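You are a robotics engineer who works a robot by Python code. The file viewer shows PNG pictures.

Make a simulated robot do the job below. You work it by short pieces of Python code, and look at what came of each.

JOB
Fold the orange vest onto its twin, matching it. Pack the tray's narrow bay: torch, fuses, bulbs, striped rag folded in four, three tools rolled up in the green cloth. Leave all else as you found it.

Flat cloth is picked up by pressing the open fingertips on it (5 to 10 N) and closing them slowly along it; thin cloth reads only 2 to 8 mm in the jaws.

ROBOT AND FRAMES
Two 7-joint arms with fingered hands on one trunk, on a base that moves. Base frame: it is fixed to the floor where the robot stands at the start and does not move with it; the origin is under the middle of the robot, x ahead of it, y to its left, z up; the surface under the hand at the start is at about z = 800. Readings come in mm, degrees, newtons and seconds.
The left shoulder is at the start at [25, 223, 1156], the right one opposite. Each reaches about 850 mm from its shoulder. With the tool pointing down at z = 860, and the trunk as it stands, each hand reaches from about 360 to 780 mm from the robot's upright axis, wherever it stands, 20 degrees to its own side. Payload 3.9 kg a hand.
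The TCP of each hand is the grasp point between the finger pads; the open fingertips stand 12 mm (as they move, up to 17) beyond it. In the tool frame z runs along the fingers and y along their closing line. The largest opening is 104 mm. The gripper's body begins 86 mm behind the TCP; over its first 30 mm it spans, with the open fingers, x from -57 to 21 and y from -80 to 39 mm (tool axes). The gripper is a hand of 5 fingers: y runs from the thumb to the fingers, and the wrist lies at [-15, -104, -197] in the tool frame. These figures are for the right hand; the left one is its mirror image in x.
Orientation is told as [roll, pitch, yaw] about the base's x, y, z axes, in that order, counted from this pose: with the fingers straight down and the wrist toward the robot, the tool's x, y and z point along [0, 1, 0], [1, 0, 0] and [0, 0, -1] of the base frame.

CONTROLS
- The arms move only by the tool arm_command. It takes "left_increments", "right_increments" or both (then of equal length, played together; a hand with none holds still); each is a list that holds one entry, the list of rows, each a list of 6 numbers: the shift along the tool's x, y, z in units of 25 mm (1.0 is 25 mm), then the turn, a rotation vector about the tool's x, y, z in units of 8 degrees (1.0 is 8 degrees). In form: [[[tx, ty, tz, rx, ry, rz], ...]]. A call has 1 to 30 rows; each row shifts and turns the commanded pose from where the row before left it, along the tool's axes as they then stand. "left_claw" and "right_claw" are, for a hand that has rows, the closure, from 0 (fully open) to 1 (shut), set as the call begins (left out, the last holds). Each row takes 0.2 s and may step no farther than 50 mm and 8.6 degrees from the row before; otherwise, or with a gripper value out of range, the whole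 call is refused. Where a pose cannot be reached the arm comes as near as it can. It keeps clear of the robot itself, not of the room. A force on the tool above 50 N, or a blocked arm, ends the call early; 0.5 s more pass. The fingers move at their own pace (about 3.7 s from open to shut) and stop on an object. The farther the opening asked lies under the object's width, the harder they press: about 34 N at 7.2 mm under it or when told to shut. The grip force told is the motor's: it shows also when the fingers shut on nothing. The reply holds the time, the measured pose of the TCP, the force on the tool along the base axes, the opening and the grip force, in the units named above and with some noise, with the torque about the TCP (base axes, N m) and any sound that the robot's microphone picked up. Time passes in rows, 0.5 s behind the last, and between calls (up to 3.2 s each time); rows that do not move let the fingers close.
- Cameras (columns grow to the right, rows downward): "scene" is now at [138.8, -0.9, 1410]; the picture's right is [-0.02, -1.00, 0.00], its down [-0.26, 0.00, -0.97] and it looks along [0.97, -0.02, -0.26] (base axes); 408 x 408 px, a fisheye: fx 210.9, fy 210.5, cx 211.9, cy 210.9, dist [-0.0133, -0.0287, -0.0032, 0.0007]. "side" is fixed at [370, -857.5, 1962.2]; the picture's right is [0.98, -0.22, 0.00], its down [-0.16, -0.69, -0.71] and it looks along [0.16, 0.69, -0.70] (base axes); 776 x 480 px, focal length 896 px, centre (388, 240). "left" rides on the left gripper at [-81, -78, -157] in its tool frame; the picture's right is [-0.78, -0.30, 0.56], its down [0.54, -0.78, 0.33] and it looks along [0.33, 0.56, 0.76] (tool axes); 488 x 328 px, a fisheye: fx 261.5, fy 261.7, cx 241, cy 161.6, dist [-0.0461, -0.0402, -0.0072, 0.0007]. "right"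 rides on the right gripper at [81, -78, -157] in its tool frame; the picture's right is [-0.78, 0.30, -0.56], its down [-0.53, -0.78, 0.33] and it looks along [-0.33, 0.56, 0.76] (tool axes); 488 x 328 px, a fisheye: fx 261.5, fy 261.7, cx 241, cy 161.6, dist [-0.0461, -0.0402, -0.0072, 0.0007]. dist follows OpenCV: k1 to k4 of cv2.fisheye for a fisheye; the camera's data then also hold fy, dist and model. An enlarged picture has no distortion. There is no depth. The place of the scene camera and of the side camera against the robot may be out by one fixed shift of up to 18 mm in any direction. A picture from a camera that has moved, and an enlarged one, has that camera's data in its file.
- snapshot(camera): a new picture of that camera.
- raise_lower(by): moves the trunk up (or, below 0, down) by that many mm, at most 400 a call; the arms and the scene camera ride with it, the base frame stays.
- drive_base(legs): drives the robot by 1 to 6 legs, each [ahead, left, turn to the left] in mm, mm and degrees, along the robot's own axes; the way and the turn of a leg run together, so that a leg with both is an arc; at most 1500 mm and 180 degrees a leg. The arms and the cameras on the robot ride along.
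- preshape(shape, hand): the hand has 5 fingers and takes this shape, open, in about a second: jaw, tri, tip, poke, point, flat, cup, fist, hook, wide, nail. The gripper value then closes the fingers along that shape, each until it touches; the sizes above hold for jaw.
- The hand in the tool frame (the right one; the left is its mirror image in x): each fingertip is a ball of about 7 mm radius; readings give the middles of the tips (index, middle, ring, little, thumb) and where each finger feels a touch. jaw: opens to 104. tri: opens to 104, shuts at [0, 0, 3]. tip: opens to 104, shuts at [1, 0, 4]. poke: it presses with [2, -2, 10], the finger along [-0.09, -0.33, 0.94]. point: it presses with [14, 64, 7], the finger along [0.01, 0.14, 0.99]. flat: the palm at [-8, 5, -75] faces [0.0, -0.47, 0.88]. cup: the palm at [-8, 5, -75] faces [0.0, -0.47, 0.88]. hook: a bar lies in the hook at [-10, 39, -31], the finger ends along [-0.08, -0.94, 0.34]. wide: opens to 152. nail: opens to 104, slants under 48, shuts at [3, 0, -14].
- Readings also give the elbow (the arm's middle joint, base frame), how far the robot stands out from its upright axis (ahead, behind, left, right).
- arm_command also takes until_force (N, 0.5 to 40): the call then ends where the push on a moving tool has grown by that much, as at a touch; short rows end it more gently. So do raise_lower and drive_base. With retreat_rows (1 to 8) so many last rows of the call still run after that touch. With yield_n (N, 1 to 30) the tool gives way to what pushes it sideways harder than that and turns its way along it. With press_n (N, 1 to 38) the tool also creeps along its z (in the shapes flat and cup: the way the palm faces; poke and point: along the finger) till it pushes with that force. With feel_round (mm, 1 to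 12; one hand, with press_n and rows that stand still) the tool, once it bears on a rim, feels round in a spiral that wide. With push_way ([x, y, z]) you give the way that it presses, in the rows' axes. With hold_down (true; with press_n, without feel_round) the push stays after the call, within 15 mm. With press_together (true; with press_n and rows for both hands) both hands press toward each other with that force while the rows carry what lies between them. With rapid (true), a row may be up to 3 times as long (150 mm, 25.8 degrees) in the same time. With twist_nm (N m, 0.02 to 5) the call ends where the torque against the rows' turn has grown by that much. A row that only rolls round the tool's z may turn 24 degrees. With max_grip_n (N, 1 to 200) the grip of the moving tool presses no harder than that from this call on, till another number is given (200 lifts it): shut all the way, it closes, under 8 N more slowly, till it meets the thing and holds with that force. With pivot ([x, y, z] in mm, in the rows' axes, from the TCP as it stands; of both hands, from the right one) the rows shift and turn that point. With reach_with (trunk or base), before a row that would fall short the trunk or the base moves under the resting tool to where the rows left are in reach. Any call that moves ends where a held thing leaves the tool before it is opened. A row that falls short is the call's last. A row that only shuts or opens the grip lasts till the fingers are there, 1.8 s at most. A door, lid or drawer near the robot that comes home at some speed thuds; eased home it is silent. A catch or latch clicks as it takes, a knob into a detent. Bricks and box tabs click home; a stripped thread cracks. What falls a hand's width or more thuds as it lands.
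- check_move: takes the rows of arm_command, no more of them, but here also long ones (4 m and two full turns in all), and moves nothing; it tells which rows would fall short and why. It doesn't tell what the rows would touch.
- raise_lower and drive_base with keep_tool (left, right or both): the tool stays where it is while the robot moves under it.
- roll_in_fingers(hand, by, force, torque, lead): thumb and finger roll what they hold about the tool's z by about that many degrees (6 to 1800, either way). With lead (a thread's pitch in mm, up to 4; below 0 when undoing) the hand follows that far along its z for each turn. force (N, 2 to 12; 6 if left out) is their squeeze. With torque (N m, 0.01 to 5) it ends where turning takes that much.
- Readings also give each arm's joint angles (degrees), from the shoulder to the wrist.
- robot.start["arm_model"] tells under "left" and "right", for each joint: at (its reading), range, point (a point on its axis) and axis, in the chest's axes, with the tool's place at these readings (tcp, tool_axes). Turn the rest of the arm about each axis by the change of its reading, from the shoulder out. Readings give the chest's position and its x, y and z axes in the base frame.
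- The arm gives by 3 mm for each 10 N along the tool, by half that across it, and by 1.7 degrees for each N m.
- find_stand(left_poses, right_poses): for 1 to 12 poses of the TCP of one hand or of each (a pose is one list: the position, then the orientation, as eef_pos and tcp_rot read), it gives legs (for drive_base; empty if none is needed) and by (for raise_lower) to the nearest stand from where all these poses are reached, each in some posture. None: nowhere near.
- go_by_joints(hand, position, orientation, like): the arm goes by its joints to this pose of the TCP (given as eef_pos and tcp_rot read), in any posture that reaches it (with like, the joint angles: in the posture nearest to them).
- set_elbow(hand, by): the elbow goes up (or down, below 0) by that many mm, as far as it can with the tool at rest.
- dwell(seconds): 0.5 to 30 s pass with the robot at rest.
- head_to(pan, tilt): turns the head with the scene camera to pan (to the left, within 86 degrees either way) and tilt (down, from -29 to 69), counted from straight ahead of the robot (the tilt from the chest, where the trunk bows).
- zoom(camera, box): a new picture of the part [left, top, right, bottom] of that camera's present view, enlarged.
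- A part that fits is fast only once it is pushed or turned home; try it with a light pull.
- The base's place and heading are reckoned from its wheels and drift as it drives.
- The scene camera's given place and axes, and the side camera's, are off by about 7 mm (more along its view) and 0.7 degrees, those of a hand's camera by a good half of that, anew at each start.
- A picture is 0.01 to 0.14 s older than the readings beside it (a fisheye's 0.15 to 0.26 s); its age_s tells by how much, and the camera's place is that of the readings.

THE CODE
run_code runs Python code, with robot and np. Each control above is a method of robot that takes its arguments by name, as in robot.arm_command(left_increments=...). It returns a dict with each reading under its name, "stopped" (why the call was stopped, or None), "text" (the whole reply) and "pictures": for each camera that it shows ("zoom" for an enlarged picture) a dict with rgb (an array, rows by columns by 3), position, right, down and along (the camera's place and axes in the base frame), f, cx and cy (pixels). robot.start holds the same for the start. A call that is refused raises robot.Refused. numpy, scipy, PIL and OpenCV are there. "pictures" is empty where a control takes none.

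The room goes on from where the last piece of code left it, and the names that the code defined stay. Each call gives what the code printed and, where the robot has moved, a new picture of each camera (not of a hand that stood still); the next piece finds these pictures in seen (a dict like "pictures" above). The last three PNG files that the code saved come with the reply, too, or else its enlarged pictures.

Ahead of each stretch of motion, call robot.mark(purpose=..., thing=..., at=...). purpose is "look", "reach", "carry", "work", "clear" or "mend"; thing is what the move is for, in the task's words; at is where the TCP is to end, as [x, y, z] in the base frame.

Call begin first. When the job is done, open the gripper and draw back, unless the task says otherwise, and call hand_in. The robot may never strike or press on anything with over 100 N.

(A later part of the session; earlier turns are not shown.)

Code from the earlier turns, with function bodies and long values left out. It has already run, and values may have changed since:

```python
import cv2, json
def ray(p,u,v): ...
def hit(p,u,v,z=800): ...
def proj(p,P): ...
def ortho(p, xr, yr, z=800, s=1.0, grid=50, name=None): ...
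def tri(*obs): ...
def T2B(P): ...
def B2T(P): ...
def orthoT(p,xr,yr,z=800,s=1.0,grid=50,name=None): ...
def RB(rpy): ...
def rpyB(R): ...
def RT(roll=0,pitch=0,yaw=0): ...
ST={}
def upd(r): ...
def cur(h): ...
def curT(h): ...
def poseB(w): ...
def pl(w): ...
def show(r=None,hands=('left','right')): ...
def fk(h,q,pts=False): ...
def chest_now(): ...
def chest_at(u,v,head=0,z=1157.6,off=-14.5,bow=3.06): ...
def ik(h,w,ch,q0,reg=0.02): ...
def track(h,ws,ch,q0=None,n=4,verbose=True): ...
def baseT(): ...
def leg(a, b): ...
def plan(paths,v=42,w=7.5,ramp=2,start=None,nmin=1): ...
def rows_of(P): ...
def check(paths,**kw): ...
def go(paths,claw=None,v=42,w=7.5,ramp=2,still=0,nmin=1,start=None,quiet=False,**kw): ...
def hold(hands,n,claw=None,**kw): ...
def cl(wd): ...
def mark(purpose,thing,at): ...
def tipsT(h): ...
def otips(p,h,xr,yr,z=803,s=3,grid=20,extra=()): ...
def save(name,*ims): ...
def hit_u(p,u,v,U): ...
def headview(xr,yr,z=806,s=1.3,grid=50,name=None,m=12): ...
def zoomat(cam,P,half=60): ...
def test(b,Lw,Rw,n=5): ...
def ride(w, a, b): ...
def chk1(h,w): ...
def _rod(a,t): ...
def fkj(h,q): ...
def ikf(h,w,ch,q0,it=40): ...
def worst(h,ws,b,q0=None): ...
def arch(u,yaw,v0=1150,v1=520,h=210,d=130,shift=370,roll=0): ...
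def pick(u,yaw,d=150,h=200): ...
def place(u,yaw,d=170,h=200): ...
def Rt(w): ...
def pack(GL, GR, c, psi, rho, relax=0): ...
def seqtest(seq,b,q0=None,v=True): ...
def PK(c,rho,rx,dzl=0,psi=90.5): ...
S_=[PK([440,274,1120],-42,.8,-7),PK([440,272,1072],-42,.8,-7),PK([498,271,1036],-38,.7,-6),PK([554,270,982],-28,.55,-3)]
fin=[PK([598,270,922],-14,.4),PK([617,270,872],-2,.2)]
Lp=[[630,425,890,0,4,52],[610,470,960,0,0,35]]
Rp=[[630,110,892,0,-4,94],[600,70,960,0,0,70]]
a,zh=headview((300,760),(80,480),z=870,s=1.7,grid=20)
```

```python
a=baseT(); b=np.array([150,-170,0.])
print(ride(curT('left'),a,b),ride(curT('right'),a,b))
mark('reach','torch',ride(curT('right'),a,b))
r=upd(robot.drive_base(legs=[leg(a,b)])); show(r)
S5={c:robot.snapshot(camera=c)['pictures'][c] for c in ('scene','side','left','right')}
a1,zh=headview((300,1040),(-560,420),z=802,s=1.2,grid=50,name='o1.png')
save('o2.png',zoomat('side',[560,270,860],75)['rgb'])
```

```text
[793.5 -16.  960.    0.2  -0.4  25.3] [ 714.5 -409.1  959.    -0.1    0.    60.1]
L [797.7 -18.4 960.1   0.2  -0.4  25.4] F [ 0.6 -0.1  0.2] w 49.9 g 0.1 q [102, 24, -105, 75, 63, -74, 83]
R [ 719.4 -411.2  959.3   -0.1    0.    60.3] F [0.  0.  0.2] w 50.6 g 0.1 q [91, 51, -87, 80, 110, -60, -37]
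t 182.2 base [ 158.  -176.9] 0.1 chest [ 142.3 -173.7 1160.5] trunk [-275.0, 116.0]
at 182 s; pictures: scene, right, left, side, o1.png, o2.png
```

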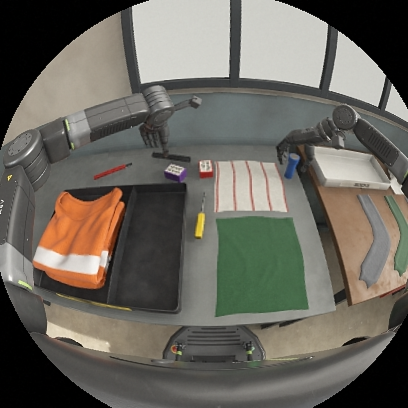

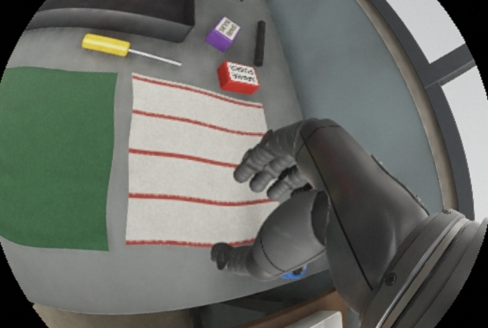

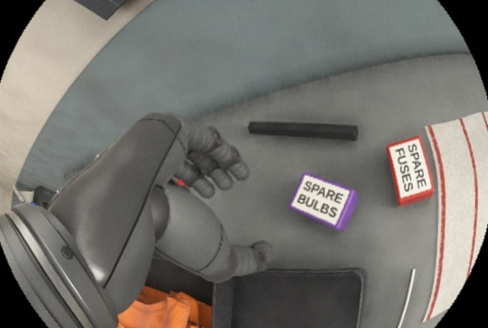

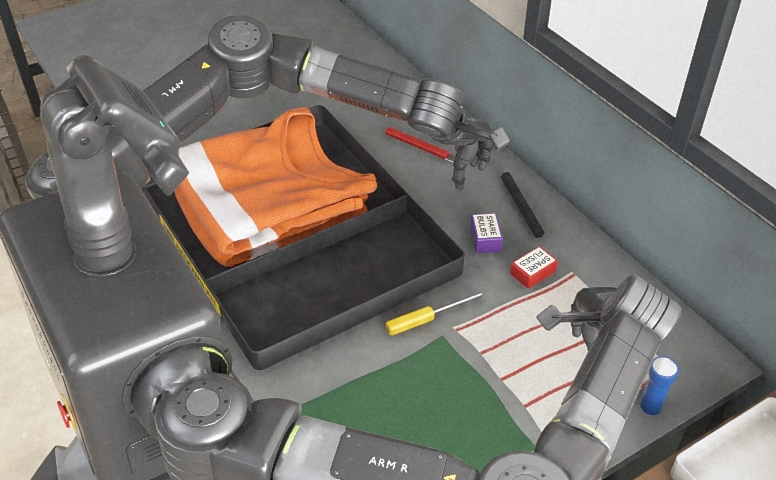

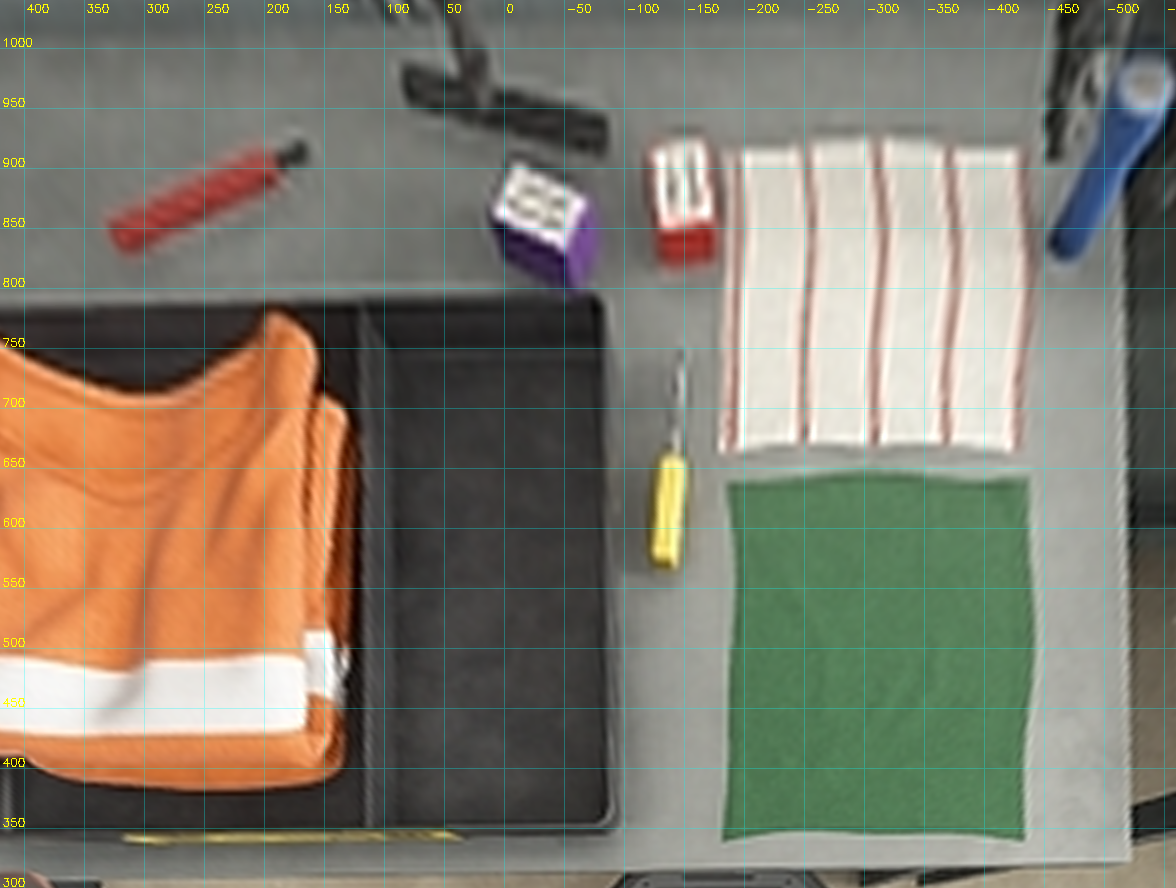

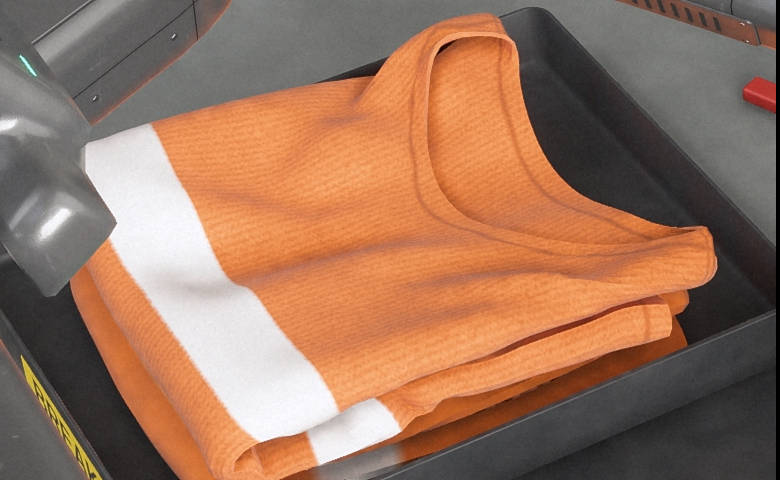

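```python
def up(im,k=1.5): return cv2.resize(im,None,fx=k,fy=k,interpolation=cv2.INTER_CUBIC)
zt=robot.zoom(camera='scene',box=[265,135,320,190])['pictures']['zoom']
zts=robot.zoom(camera='side',box=[600,340,725,420])['pictures']['zoom']
zb=robot.zoom(camera='left',box=[280,110,440,250])['pictures']['zoom']
zbh=robot.zoom(camera='scene',box=[150,140,220,195])['pictures']['zoom']
save('o1.png',zt['rgb'],zts['rgb']); save('o2.png',zb['rgb'],zbh['rgb'])
print(B2T(tri((S5['scene'],66,192),(S5['side'],306,108))[0]),B2T(tri((S5['scene'],117,187),(S5['side'],372,174))[0]))
```

```text
[665.7 329.5 926.8] [685.6 123.4 912.7]
at 182 s; pictures: o1.png, o2.png
```

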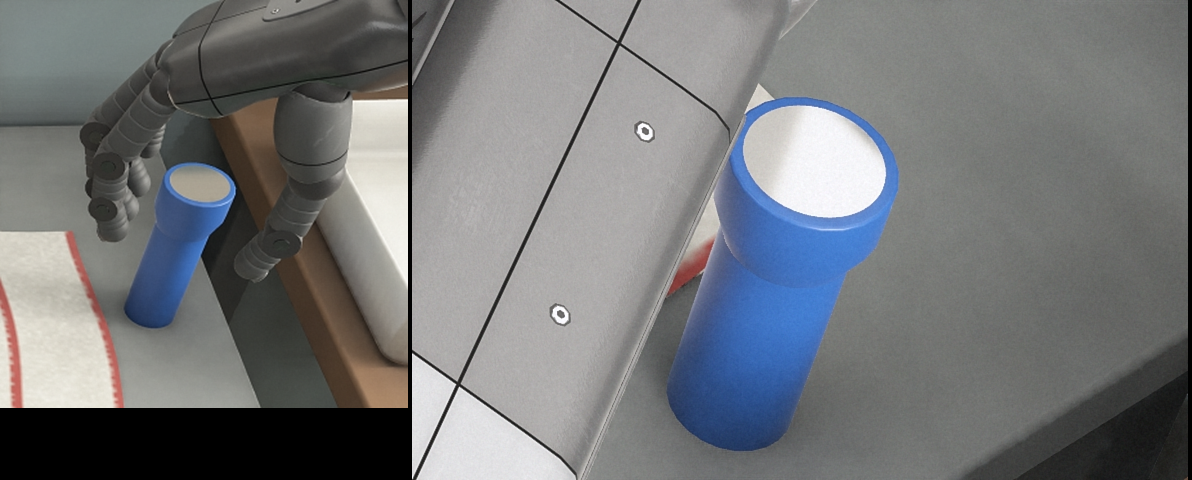

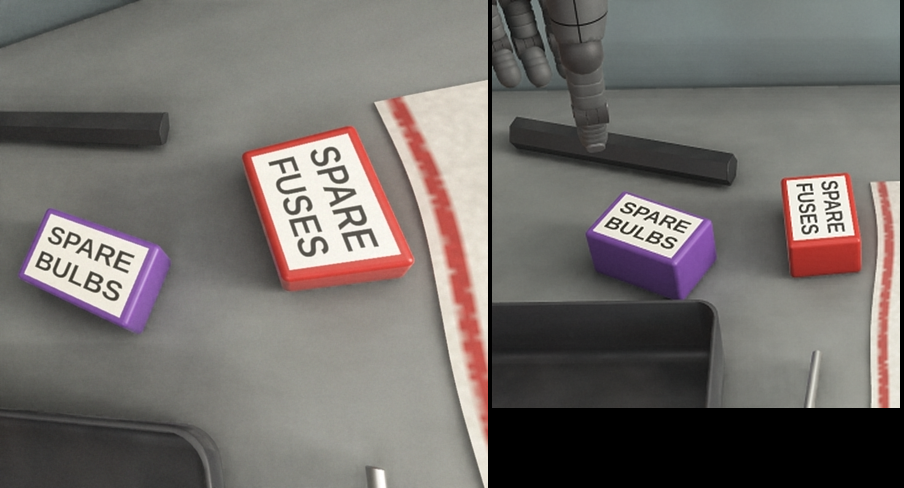

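```python
def hT(p,u,v,z=801.5): return B2T(hit(p,u,v,z))
def height_over(p,u,v,xy):
    o=B2T(p['position']); d=B2T(ray(p,u,v)); t=(np.array(xy[:2])-o[:2])@d[:2]/(d[:2]@d[:2]); return o+t*d
# torch
bs=hT(zts,732-412+0,403); print('side base',bs,'top',height_over(zts,815-412,158,bs))
bh=hT(zt,149,311); print('head base',bh,'top',height_over(zt,198,183,bh))
ds=np.linalg.norm(T2B([bs[0],bs[1],920])-zts['position']); dz=(T2B([bs[0],bs[1],920])-zts['position'])@zts['along']
print('head dia',170*dz/zts['f'],'body dia',128*((T2B(bs)-zts['position'])@zts['along'])/zts['f'])
# cross-check on rag corner (far left) and screwdriver tip
print('rag corner L',hT(zb,374,102,803),'H',hT(zbh,871-492,182,803))
print('tip L',hT(zb,375,467,806),'H',hT(zbh,817-492,351,806))
for name,pl_,ph in [('fuse',[(246,153),(352,127),(411,262),(284,281)],[(783,178),(848,175),(861,241),(790,245)]),('bulb',[(49,210),(157,244),(129,327),(20,276)],[(625,193),(712,219),(674,264),(587,231)])]:
    for a,b in zip(pl_,ph):
        X,e=tri((zb,*a),(zbh,b[0]-492,b[1])); print(name,B2T(X),e)
b0=hT(zbh,792-492,277); print('fuse bottom',b0,height_over(zbh,790-492,245,b0))
b0=hT(zbh,678-492,299); print('bulb bottom',b0,height_over(zbh,674-492,264,b0))
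print(tipsT('left')[4],proj(zbh,T2B(tipsT('left')[4]))+[492,0]); print(proj(zt,T2B(tipsT('right'))))
a=orthoT(zb,(760,980),(-200,60),z=832,s=2.5,grid=20); b=orthoT(zb,(760,980),(-200,60),z=840,s=2.5,grid=20)
save('o1.png',a,b)
```

```text
side base [ 844.1 -456.9  801.5] top [ 843.5 -456.   904.5]
head base [ 839.2 -468.2  801.5] top [ 840.1 -466.4  901.6]
head dia 41.23748373929791 body dia 33.03719722147653
rag corner L [ 913.4 -184.8  803. ] H [ 914.4 -183.   803. ]
tip L [ 740.7 -150.9  806. ] H [ 749.3 -148.3  806. ]
fuse [ 883.7 -124.2  832. ] [1.4 1.4]
fuse [ 888.6 -168.1  831. ] [1.3 1.3]
fuse [ 822.7 -176.   830.9] [0.3 0.3]
fuse [ 816.4 -130.6  833.1] [0.6 0.6]
bulb [866.6 -18.  832.8] [0.4 0.4]
bulb [838.5 -78.6 835.2] [0.3 0.3]
bulb [795.4 -59.6 835.8] [1.8 1.8]
bulb [825.6   0.6 835.9] [0.8 0.8]
fuse bottom [ 819.6 -129.9  801.5] [ 819.6 -129.8  830.1]
bulb bottom [798.9 -55.8 801.5] [799.2 -57.  832.5]
[767.1 -32.7 956.9] [592.8 134.4]
[[115.7 235. ]
 [128.5 211.6]
 [139.3 190. ]
 [151.  151.9]
 [255.6 267.4]]
at 182 s; pictures: o1.png
```

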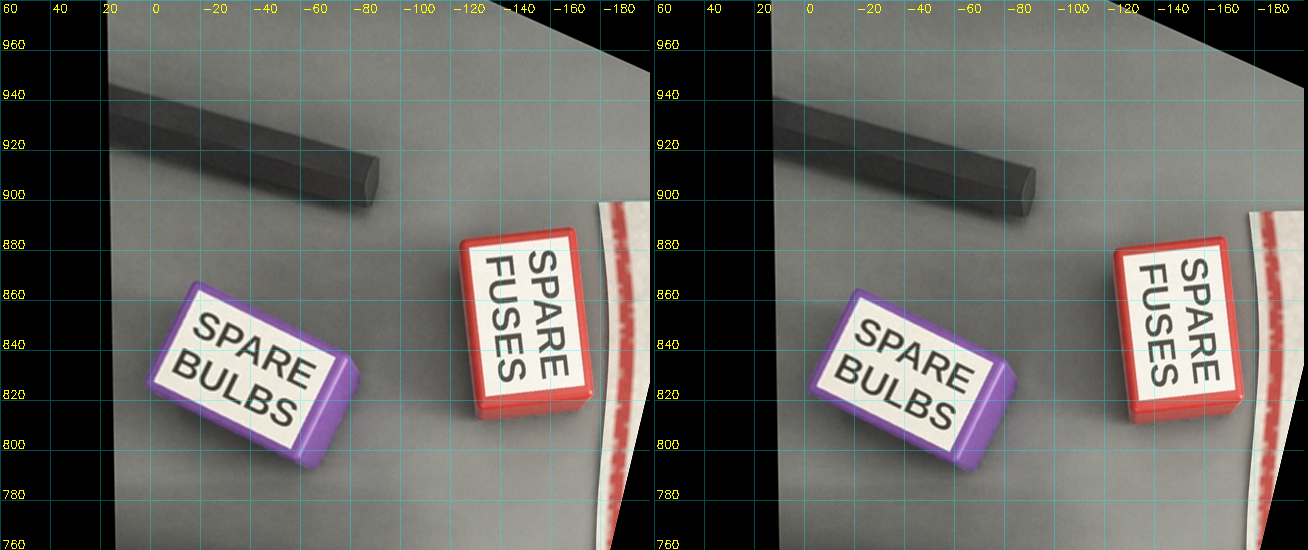

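```python
a,_=headview((320,800),(-130,160),z=804,s=1.7,grid=20); b,_=headview((320,800),(-130,160),z=850,s=1.7,grid=20); save('o1.png',a,b)
def back(w,d):
    w=np.array(w,float); z=B2T(RT(*w[3:6])[:,2]); w[:3]-=d*z; return w
def toolpt(w,p): return np.array(w[:3],float)+B2T(RT(*w[3:6])@np.array(p,float))
ch=chest_now()
for yw in (90,70,55):
    G=np.array([838,-467,860,-62,0,yw])
    print(yw,'cam',toolpt(G,[81,-78,-157]))
    track('right',[curT('right'),back(G,90),G,G+[0,0,70,0,0,0],[740,-150,960,-15,0,35],[700,35,900,25,0,0],[700,35,826,25,0,0]],ch)
```

```text
90 cam [ 661.4 -545.   862.2]
r [ 719.4 -411.2  959.3   -0.1    0.    60.3] err 0 0 [ 91  50 -87  79 110 -60 -37] elbow [ 406. -638. 1151.] wrist [ 680. -509. 1157.]
r [ 758.5 -467.   902.3  -62.     0.    90. ] err 0 0 [  52   63  -61   91  117  -20 -121] elbow [ 313. -681. 1057.] wrist [ 591. -571. 1008.]
r [ 838. -467.  860.  -62.    0.   90.] err 0 0 [  53   45  -55   65  122  -31 -138] elbow [ 375. -619. 1013.] wrist [ 671. -571.  966.]
r [ 838. -467.  930.  -62.    0.   90.] err 0 0 [  62   51  -60   72  117  -31 -124] elbow [ 376. -640. 1051.] wrist [ 671. -572. 1036.]
r [ 740. -150.  960.  -15.    0.   35.] err 0 0 [ 67   5 -52  82  29 -87  14] elbow [ 482. -409. 1026.] wrist [ 633. -180. 1154.]
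r [700.  35. 900.  25.   0.   0.] err 0 0 [ 53 -16 -47  70  10 -74  63] elbow [ 428. -292.  969.] wrist [ 595.  -62. 1072.]
r [700.  35. 826.  25.   0.   0.] err 0 0 [ 48 -15 -50  64   7 -63  64] elbow [ 410. -296.  947.] wrist [595. -62. 998.]
70 cam [ 645.3 -479.9  862.2]
r [ 719.4 -411.2  959.3   -0.1    0.    60.3] err 0 0 [ 91  50 -87  79 110 -60 -37] elbow [ 406. -638. 1151.] wrist [ 680. -509. 1157.]
r [ 763.3 -439.8  902.3  -62.     0.    70. ] err 0 0 [ 59  59 -73 103  16 -25 -12] elbow [ 338. -669. 1059.] wrist [ 571. -481. 1008.]
r [ 838. -467.  860.  -62.    0.   70.] err 0 0 [ 65  50 -81  78  21 -11 -16] elbow [ 384. -634. 1054.] wrist [ 645. -508.  966.]
r [ 838. -467.  930.  -62.    0.   70.] err 0 0 [ 79  53 -91  85  33 -15 -19] elbow [ 386. -649. 1106.] wrist [ 645. -508. 1036.]
r [ 740. -150.  960.  -15.    0.   35.] err 0 0 [ 85  13 -79  82  49 -74  30] elbow [ 503. -451. 1116.] wrist [ 633. -180. 1154.]
r [700.  35. 900.  25.   0.   0.] err 0 0 [ 69  -7 -73  70  31 -67  83] elbow [ 479. -339. 1033.] wrist [ 596.  -62. 1072.]
r [700.  35. 826.  25.   0.   0.] err 0 0 [ 63  -8 -76  64  26 -58  84] elbow [ 463. -335. 1003.] wrist [596. -62. 998.]
55 cam [ 648.6 -429.6  862.2]
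r [ 719.4 -411.2  959.3   -0.1    0.    60.3] err 0 0 [ 91  50 -87  79 110 -60 -37] elbow [ 406. -638. 1151.] wrist [ 680. -509. 1157.]
r [ 772.9 -421.4  902.3  -62.     0.    55. ] err 0 0 [ 68  51 -84 103   2 -48  10] elbow [ 384. -639. 1065.] wrist [ 576. -411. 1008.]
r [ 838. -467.  860.  -62.    0.   55.] err 0 0 [ 66  46 -84  82   0 -31  11] elbow [ 400. -619. 1052.] wrist [ 641. -457.  966.]
r [ 838. -467.  930.  -62.    0.   55.] err 0 0 [ 76  49 -87  89  13 -35   4] elbow [ 401. -633. 1093.] wrist [ 641. -457. 1036.]
r [ 740. -150.  960.  -15.    0.   35.] err 0 0 [ 83  12 -76  82  47 -75  29] elbow [ 501. -448. 1105.] wrist [ 633. -180. 1154.]
r [700.  35. 900.  25.   0.   0.] err 0 0 [ 67  -8 -70  70  28 -68  81] elbow [ 475. -336. 1025.] wrist [ 596.  -62. 1072.]
r [700.  35. 826.  25.   0.   0.] err 0 0 [ 61  -8 -73  64  24 -59  82] elbow [ 458. -332.  995.] wrist [596. -62. 998.]
at 182 s; pictures: o1.png
```

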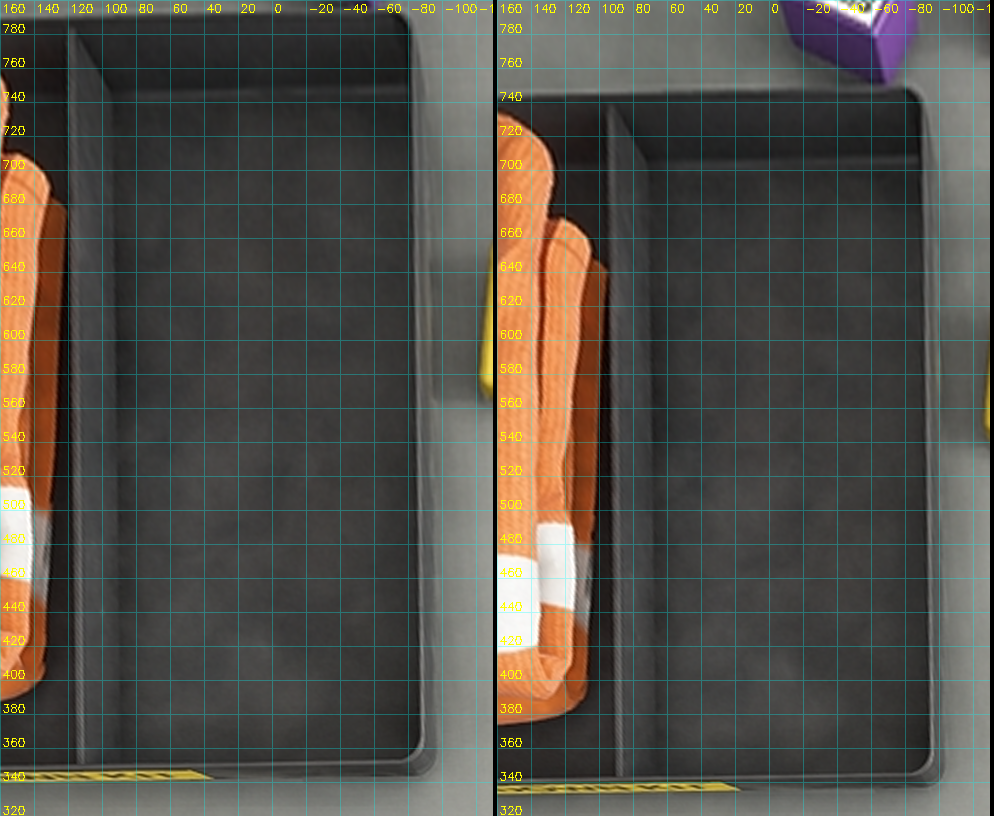

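```python
r=upd(robot.preshape(shape='tri',hand='right')); print(ST['right_fingertips'],ST['right_gripper_width'])
G=np.array([838,-467,860,-62,0,55.])
pre=back(G,75)
paths={'right':[[740,-415,940,-35,0,57],pre],'left':[[770,170,990,0,0,12],[700,360,990,0,0,0]]}
check(paths)
mark('reach','torch',G)
r=go(paths,claw={'right':cl(72)})
print(ST['right_fingertips'])
```

```text
[[8.2, 54.3, 4.3], [-8.5, 59.9, 4.2], [-24.9, -7.0, -51.7], [-36.4, -8.7, -56.4], [0.3, -59.1, 1.7]] 95.5
12 rows; every row is in reach
left fingertips at the last pose, as now bent (base frame): [[581.0, 569.0, 986.0], [577.0, 585.0, 986.0], [572.0, 600.0, 990.0], [568.0, 616.0, 1003.0], [518.0, 554.0, 987.0]]
right fingertips at the last pose, as now bent (base frame): [[895.0, -107.0, 886.0], [904.0, -104.0, 901.0], [843.0, -155.0, 943.0], [844.0, -157.0, 954.0], [863.0, -216.0, 895.0]]
R [ 784.4 -429.7  895.1  -61.9    0.1   54.8] F [-0.6 -1.5 -0.6] w 70.4 g 0.0 q [72, 50, -91, 100, 1, -44, 16]
L [699.9 360.9 990.    0.1  -0.1   0. ] F [ 0.3 -0.5  0.5] w 49.9 g 0.1 q [101, 73, -96, 74, 91, -55, 1]
t 187.2 base [ 158.  -176.9] 0.1 chest [ 140.9 -171.9 1161.5] trunk [-275.0, 116.0]
[[8.3, 43.1, 3.1], [-8.6, 41.4, 3.7], [-24.9, -6.9, -56.4], [-36.5, -7.8, -62.5], [0.5, -42.8, 3.4]]
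at 187 s; pictures: scene, right, left, side
```

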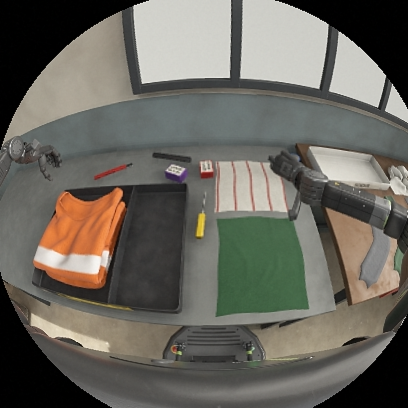

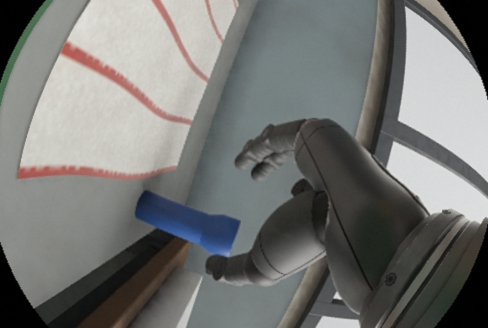

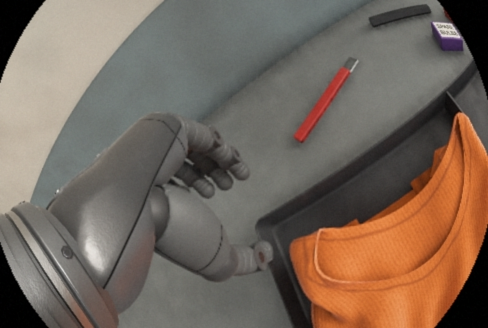

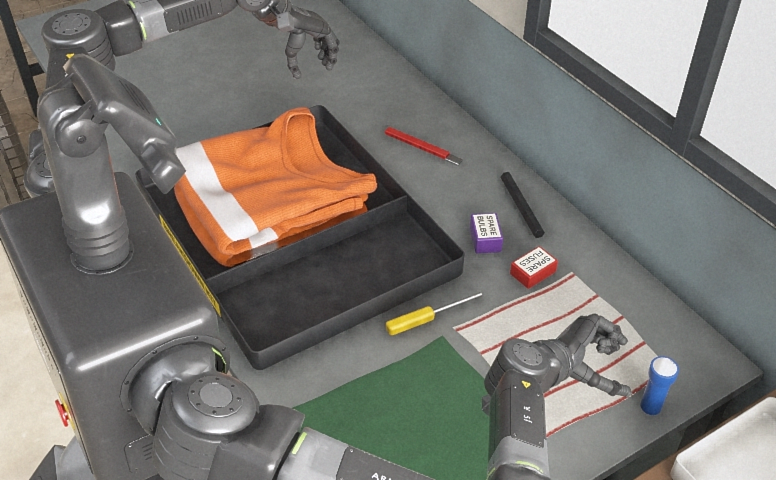

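```python
zs=robot.zoom(camera='side',box=[545,295,700,420])['pictures']['zoom']
zr=robot.zoom(camera='right',box=[125,130,285,290])['pictures']['zoom']
def draw(p,pts,col=(255,0,0),r=3):
    im=p['rgb'].copy()
    for q in np.atleast_2d(pts):
        u,v=proj(p,T2B(q)); cv2.circle(im,(int(round(u)),int(round(v))),r,col,-1)
    return im
def ring(c,r,z,n=16): return [[c[0]+r*np.cos(t),c[1]+r*np.sin(t),z] for t in np.linspace(0,2*np.pi,n,endpoint=False)]
T=(838,-467)
pts=np.array(ring(T,16.5,802)+ring(T,20.5,903)+ring(T,20.5,880))
save('o1.png',zs['rgb'],draw(zr,np.vstack([pts,tipsT('right')]),r=2))
```

```text
at 187 s; pictures: o1.png
```

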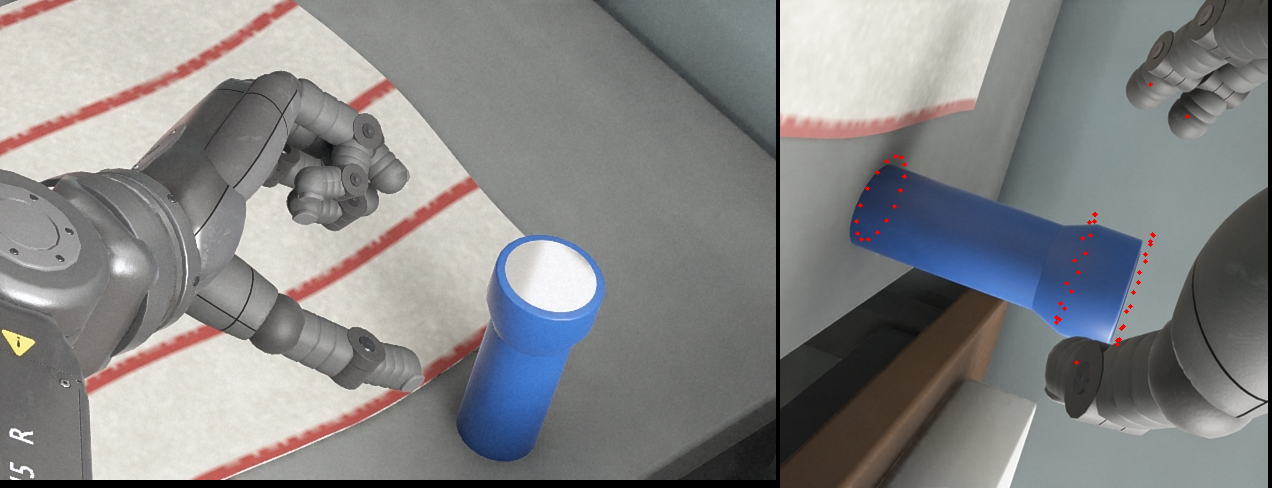

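```python
G=back([838,-467,861,-68,0,55.],3.5)
r=go({'right':[back(G,35),G]},v=16)
r=hold(['right'],10,claw={'right':1},max_grip_n=20)
print(ST['right_fingertips'],[ (k,ST[k]) for k in ST if 'touch' in k])
zs=robot.zoom(camera='side',box=[570,310,720,425])['pictures']['zoom']
save('o1.png',zs['rgb'],zoomat('right',curT('right')[:3],75)['rgb'])
```

```text
R [ 834.7 -465.1  862.2  -67.9   -0.2   55.2] F [-0.3 -0.9 -0.6] w 70.4 g 0.0 q [68, 46, -90, 84, -13, -34, 23]
t 189.0 base [ 158.  -176.9] 0.1 chest [ 141.6 -171.9 1159.6] trunk [-275.0, 116.0]
R [ 834.7 -465.2  862.6  -67.9   -0.2   55.1] F [-0.2 -1.3  0.4] w 26.5 g 19.6 q [68, 46, -90, 84, -13, -34, 23]
t 192.9 base [ 158.  -176.9] 0.1 chest [ 141.4 -171.8 1159.6] trunk [-275.0, 116.0]
[[8.1, 19.5, 3.6], [-8.4, 19.8, 3.4], [-25.5, -4.0, -65.5], [-37.3, -5.0, -70.5], [-0.5, -21.4, 2.8]] [('right_touch', [[8.2, 16.1, 4.2], [-8.1, 14.7, 3.0], None, None, [-0.3, -16.3, 2.9]])]
at 193 s; pictures: scene, right, side, o1.png
```

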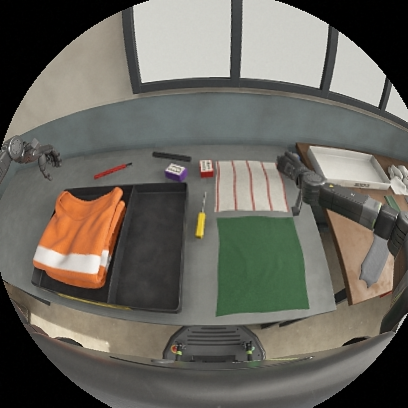

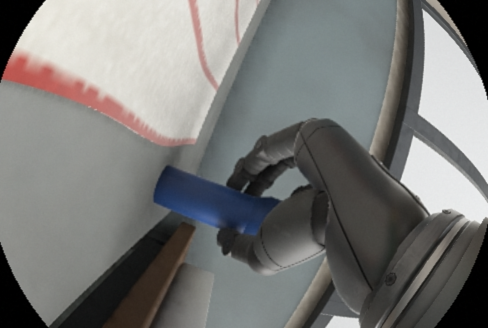

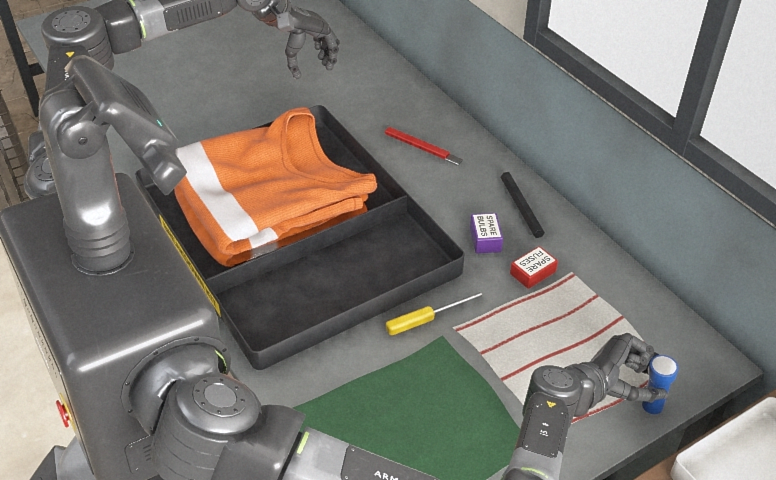

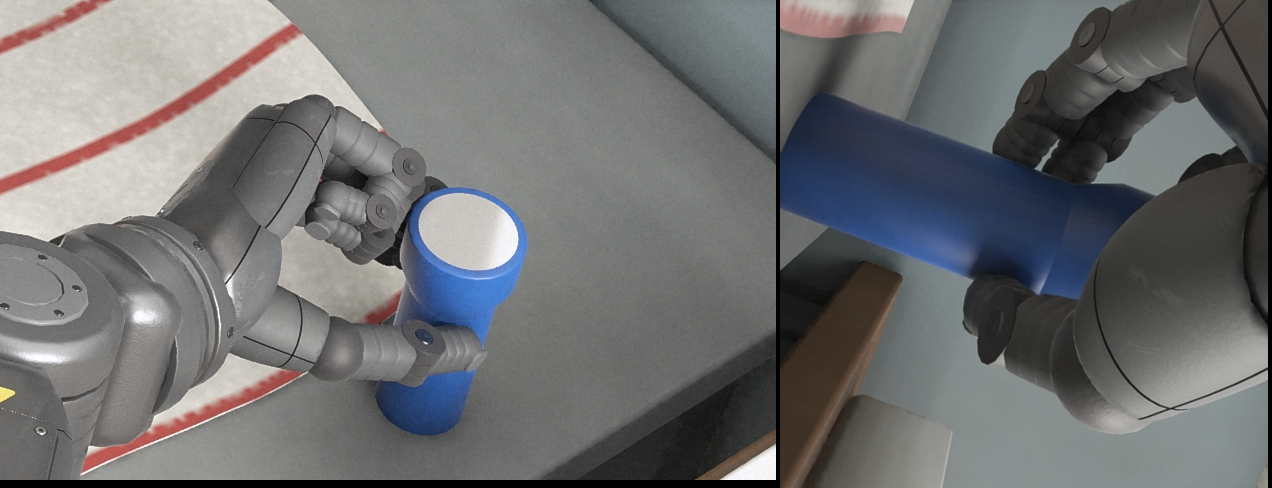

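```python
G=curT('right')
paths={'right':[G+[-4,3,55,0,0,0],[770,-300,965,-40,0,42],[710,-40,935,12,-4,6],[698,22,880,20,-6,0]]}
check(paths)
mark('carry','torch into the narrow bay',[698,24,826])
r=go(paths,v=38)
R_=robot.snapshot(camera='right')['pictures']['right']
zs=zoomat('side',[690,20,840],55)
w=curT('right')
save('o1.png',zs['rgb'],zoomat('right',w[:3],100)['rgb'])
save('o2.png',otips(R_,'right',(600,790),(-100,130),z=804),otips(R_,'right',(600,790),(-100,130),z=850))
```

```text
19 rows; every row is in reach
right fingertips at the last pose, as now bent (base frame): [[670.0, 258.0, 879.0], [676.0, 243.0, 875.0], [660.0, 196.0, 931.0], [663.0, 184.0, 930.0], [635.0, 237.0, 873.0]]
R [698.2  22.  877.8  19.5  -6.1   0.1] F [ 0.4  0.2 -0.8] w 26.5 g 19.9 q [75, -4, -88, 74, 30, -65, 94]
t 197.2 base [ 158.  -176.9] 0.1 chest [ 141.5 -169.6 1160.9] trunk [-275.0, 116.0]
at 197 s; pictures: scene, right, side, o1.png, o2.png
```

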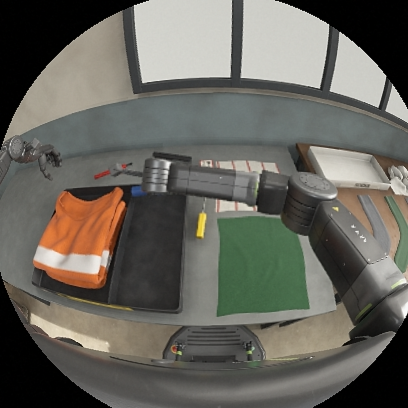

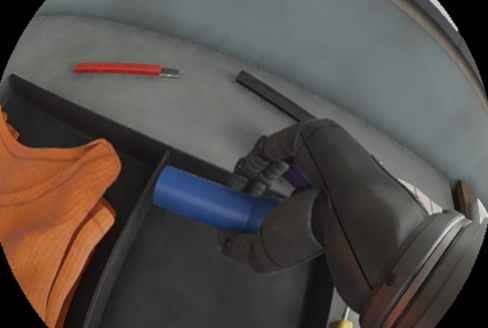

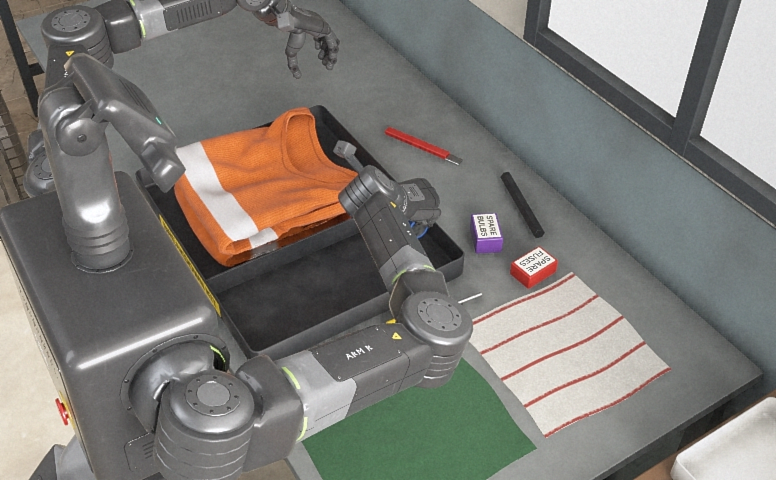

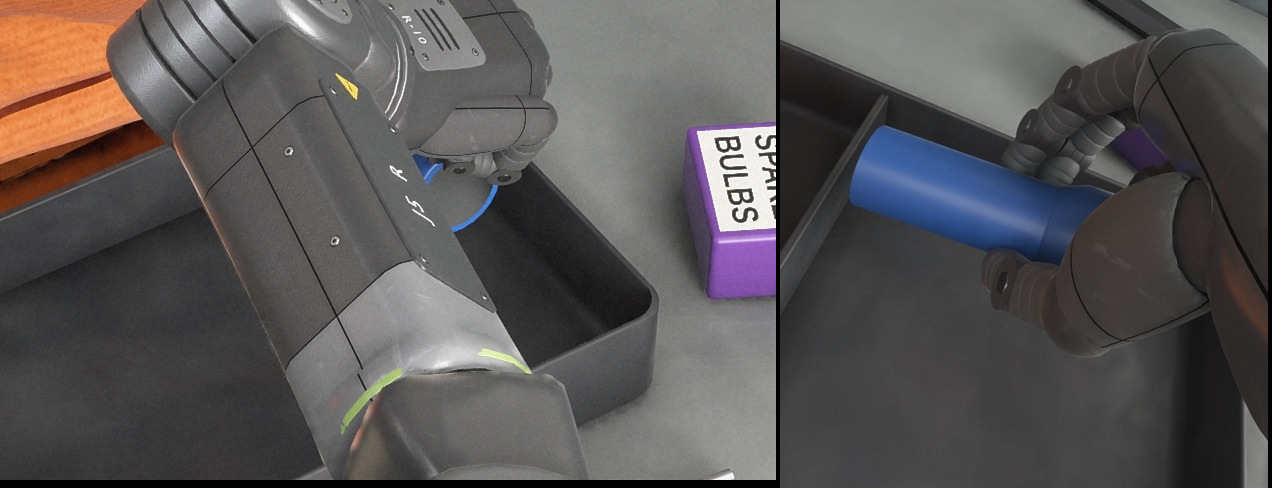

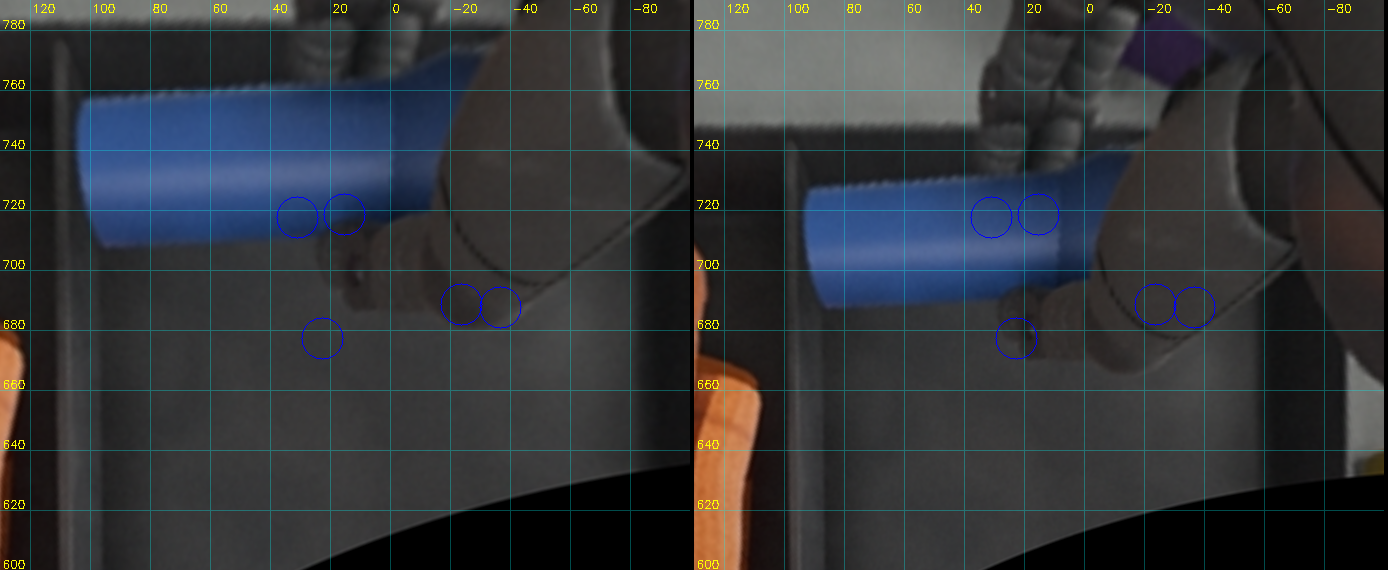

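```python
r=go({'right':[[698,26,838,19.5,-6,0]]},v=20,quiet=True)
r=go({'right':[[698,26,818,19.5,-6,0]]},v=4,ramp=0,until_force=3)
```

```text
STOPPED: stopped in row 6 (right hand): the force on the tool changed by as much as was asked; the commanded pose now lies on the row's line, as far along as the tool got
R [697.6  26.4 825.8  19.4  -6.    0.1] F [ 0.4 -0.1 -0.1] w 25.8 g 20.0 q [71, -6, -90, 68, 26, -60, 95]
t 200.4 base [ 158.  -176.9] 0.1 chest [ 141.8 -169.8 1159.6] trunk [-275.0, 117.0]
at 200 s; pictures: scene, right, side
```

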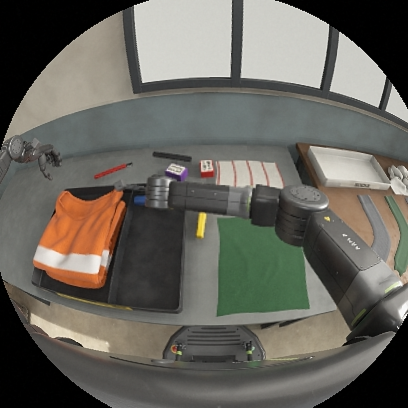

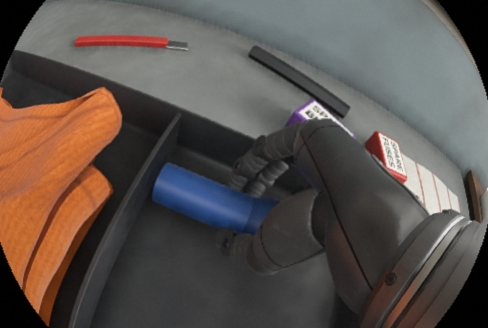

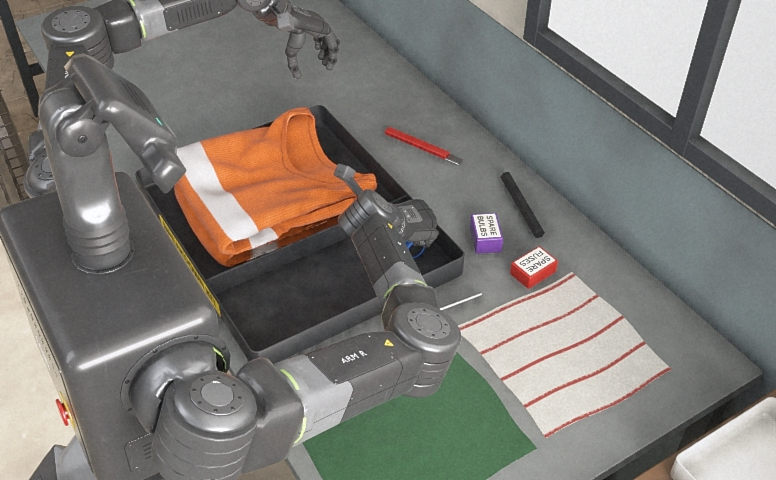

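```python
mark('clear','let go of the torch',[698,10,890])
r=hold(['right'],4,claw={'right':cl(44)})
for p in (-4,-7,-10):
    track('right',[[852,-150,880,0,p,6],[852,-150,821,0,p,6]],chest_now())
    print(chk1('right',[852,-150,821,0,p,6]))
```

```text
R [694.5  27.8 825.8  19.3  -6.2   0.1] F [-5.5  0.6  1.2] w 43.5 g 0.0 q [71, -6, -91, 68, 26, -60, 96]
t 202.4 base [ 158.  -176.9] 0.1 chest [ 140.3 -169.6 1159.6] trunk [-275.0, 117.0]
r [ 852. -150.  880.    0.   -4.    6.] err 0 0 [ 81  -1 -83  41  48 -55  46] elbow [ 500. -366. 1095.] wrist [ 736. -177. 1069.]
r [ 852. -150.  821.    0.   -4.    6.] err 0 0 [ 76  -5 -84  33  46 -47  46] elbow [ 491. -347. 1068.] wrist [ 736. -177. 1010.]
every row is in reach
r [ 852. -150.  880.    0.   -7.    6.] err 0 0 [ 81   1 -86  46  45 -53  52] elbow [ 501. -378. 1094.] wrist [ 726. -178. 1063.]
r [ 852. -150.  821.    0.   -7.    6.] err 0 0 [ 76  -2 -87  39  43 -46  52] elbow [ 493. -361. 1066.] wrist [ 726. -178. 1004.]
every row is in reach
r [ 852. -150.  880.    0.  -10.    6.] err 0 0 [ 81   3 -89  50  42 -52  58] elbow [ 501. -389. 1094.] wrist [ 717. -179. 1056.]
r [ 852. -150.  821.    0.  -10.    6.] err 0 0 [ 76   0 -90  43  39 -45  59] elbow [ 493. -372. 1065.] wrist [ 717. -179.  997.]
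every row is in reach
at 202 s; pictures: scene, right, side
```

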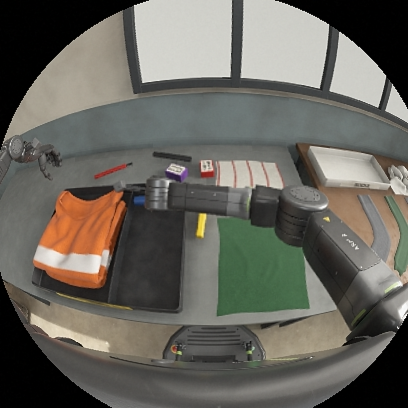

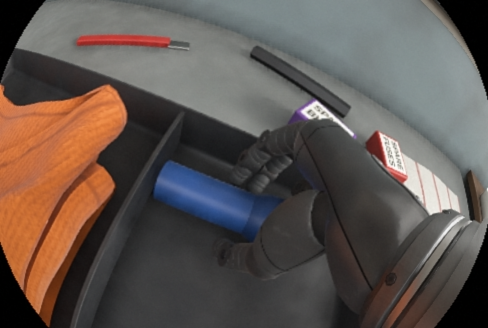

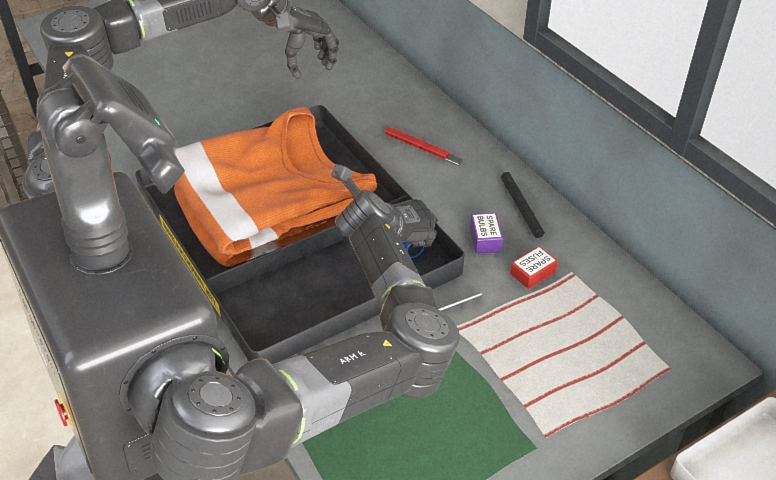

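```python
r=go({'right':[[694,27,850,19,-6,0],[698,20,890,15,-6,0]]},v=22,quiet=True)
mark('reach','spare fuses box',[852,-150,821])
r=go({'right':[[780,-70,910,6,-5,3],[852,-150,868,0,-4,6]]},claw={'right':cl(94)},v=30,nmin=9)
R_=robot.snapshot(camera='right')['pictures']['right']
save('o1.png',otips(R_,'right',(770,940),(-240,-60),z=831))
save('o2.png',zoomat('side',[720,-20,820],55)['rgb'])
```

```text
R [ 852.1 -150.8  867.     0.4   -3.7    5.7] F [ 0.1 -0.3  0.1] w 95.2 g 0.0 q [81, -1, -85, 41, 49, -53, 48]
t 206.2 base [ 158.  -176.9] 0.1 chest [ 142.  -170.2 1160.6] trunk [-275.0, 117.0]
at 206 s; pictures: scene, right, side, o1.png, o2.png
```

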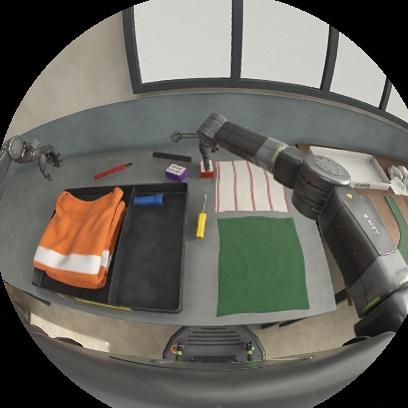

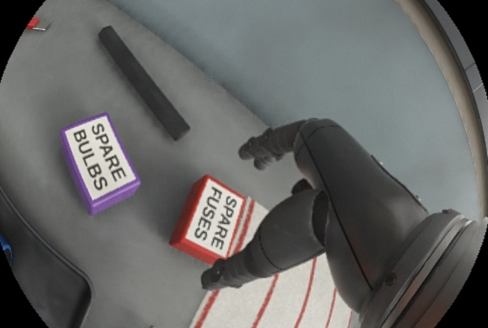

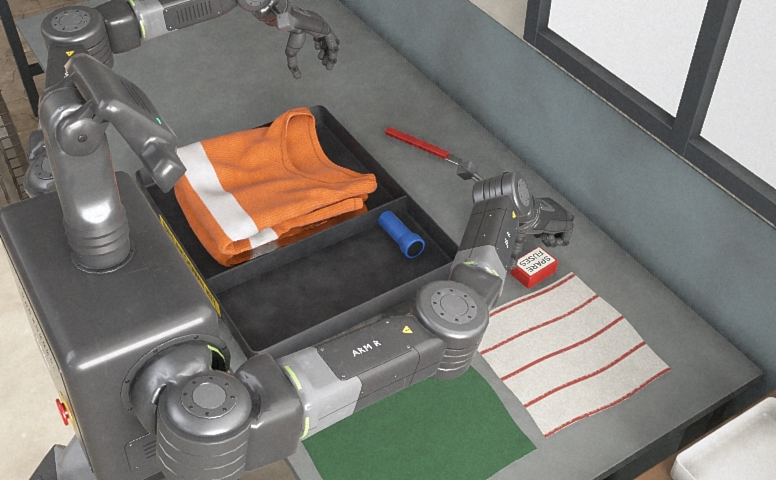

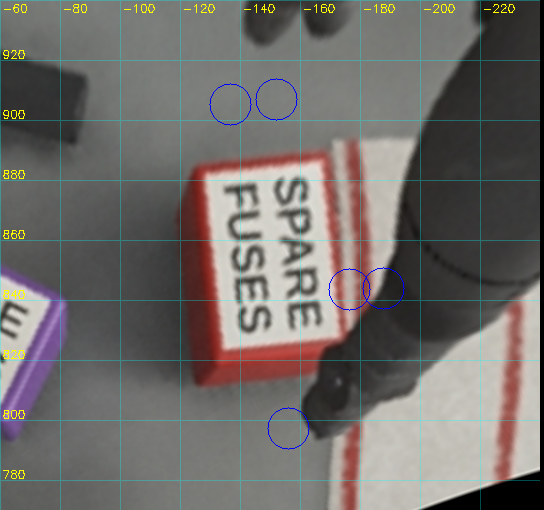

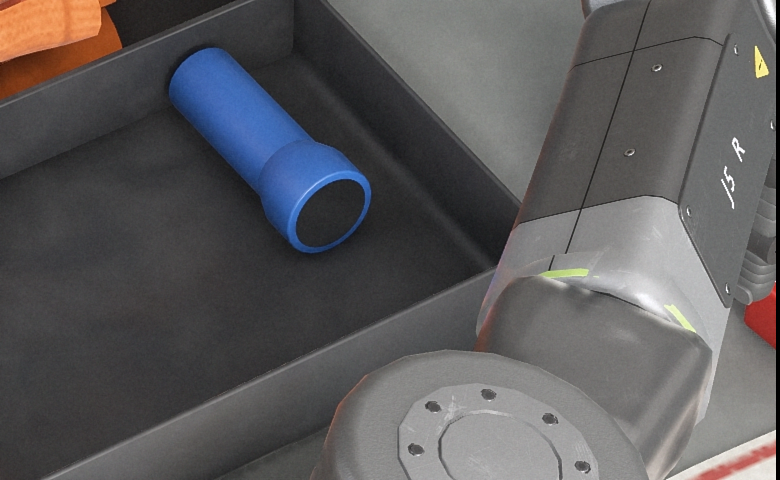

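```python
a,_=headview((480,780),(-110,130),z=822,s=2.2,grid=20)
r=go({'right':[[854,-149,821,0,-4,6]]},v=18)
r=hold(['right'],9,claw={'right':cl(50)},max_grip_n=8)
print(ST['right_fingertips'],ST.get('right_touch'))
save('o1.png',a,zoomat('right',curT('right')[:3],85)['rgb'])
```

```text
R [ 854.1 -148.5  821.2   -0.4   -4.     6.2] F [ 0.1 -0.1  0.4] w 95.2 g 0.1 q [77, -5, -85, 33, 47, -47, 46]
t 207.7 base [ 158.  -176.9] 0.1 chest [ 141.9 -169.9 1160.6] trunk [-275.0, 117.0]
R [ 854.3 -148.6  821.4   -0.4   -4.     6.2] F [ 0.1 -0.   0.2] w 66.2 g 7.6 q [77, -5, -85, 33, 47, -47, 46]
t 210.5 base [ 158.  -176.9] 0.1 chest [ 142.  -170.  1160.6] trunk [-275.0, 117.0]
[[8.8, 40.1, 4.1], [-8.5, 38.8, 4.1], [-24.8, -3.7, -64.9], [-36.7, -6.3, -70.2], [0.6, -41.2, 3.0]] [[9.2, 33.8, 3.6], [-8.7, 33.7, 3.1], None, None, [0.1, -36.0, 3.6]]
at 211 s; pictures: scene, right, side, o1.png
```

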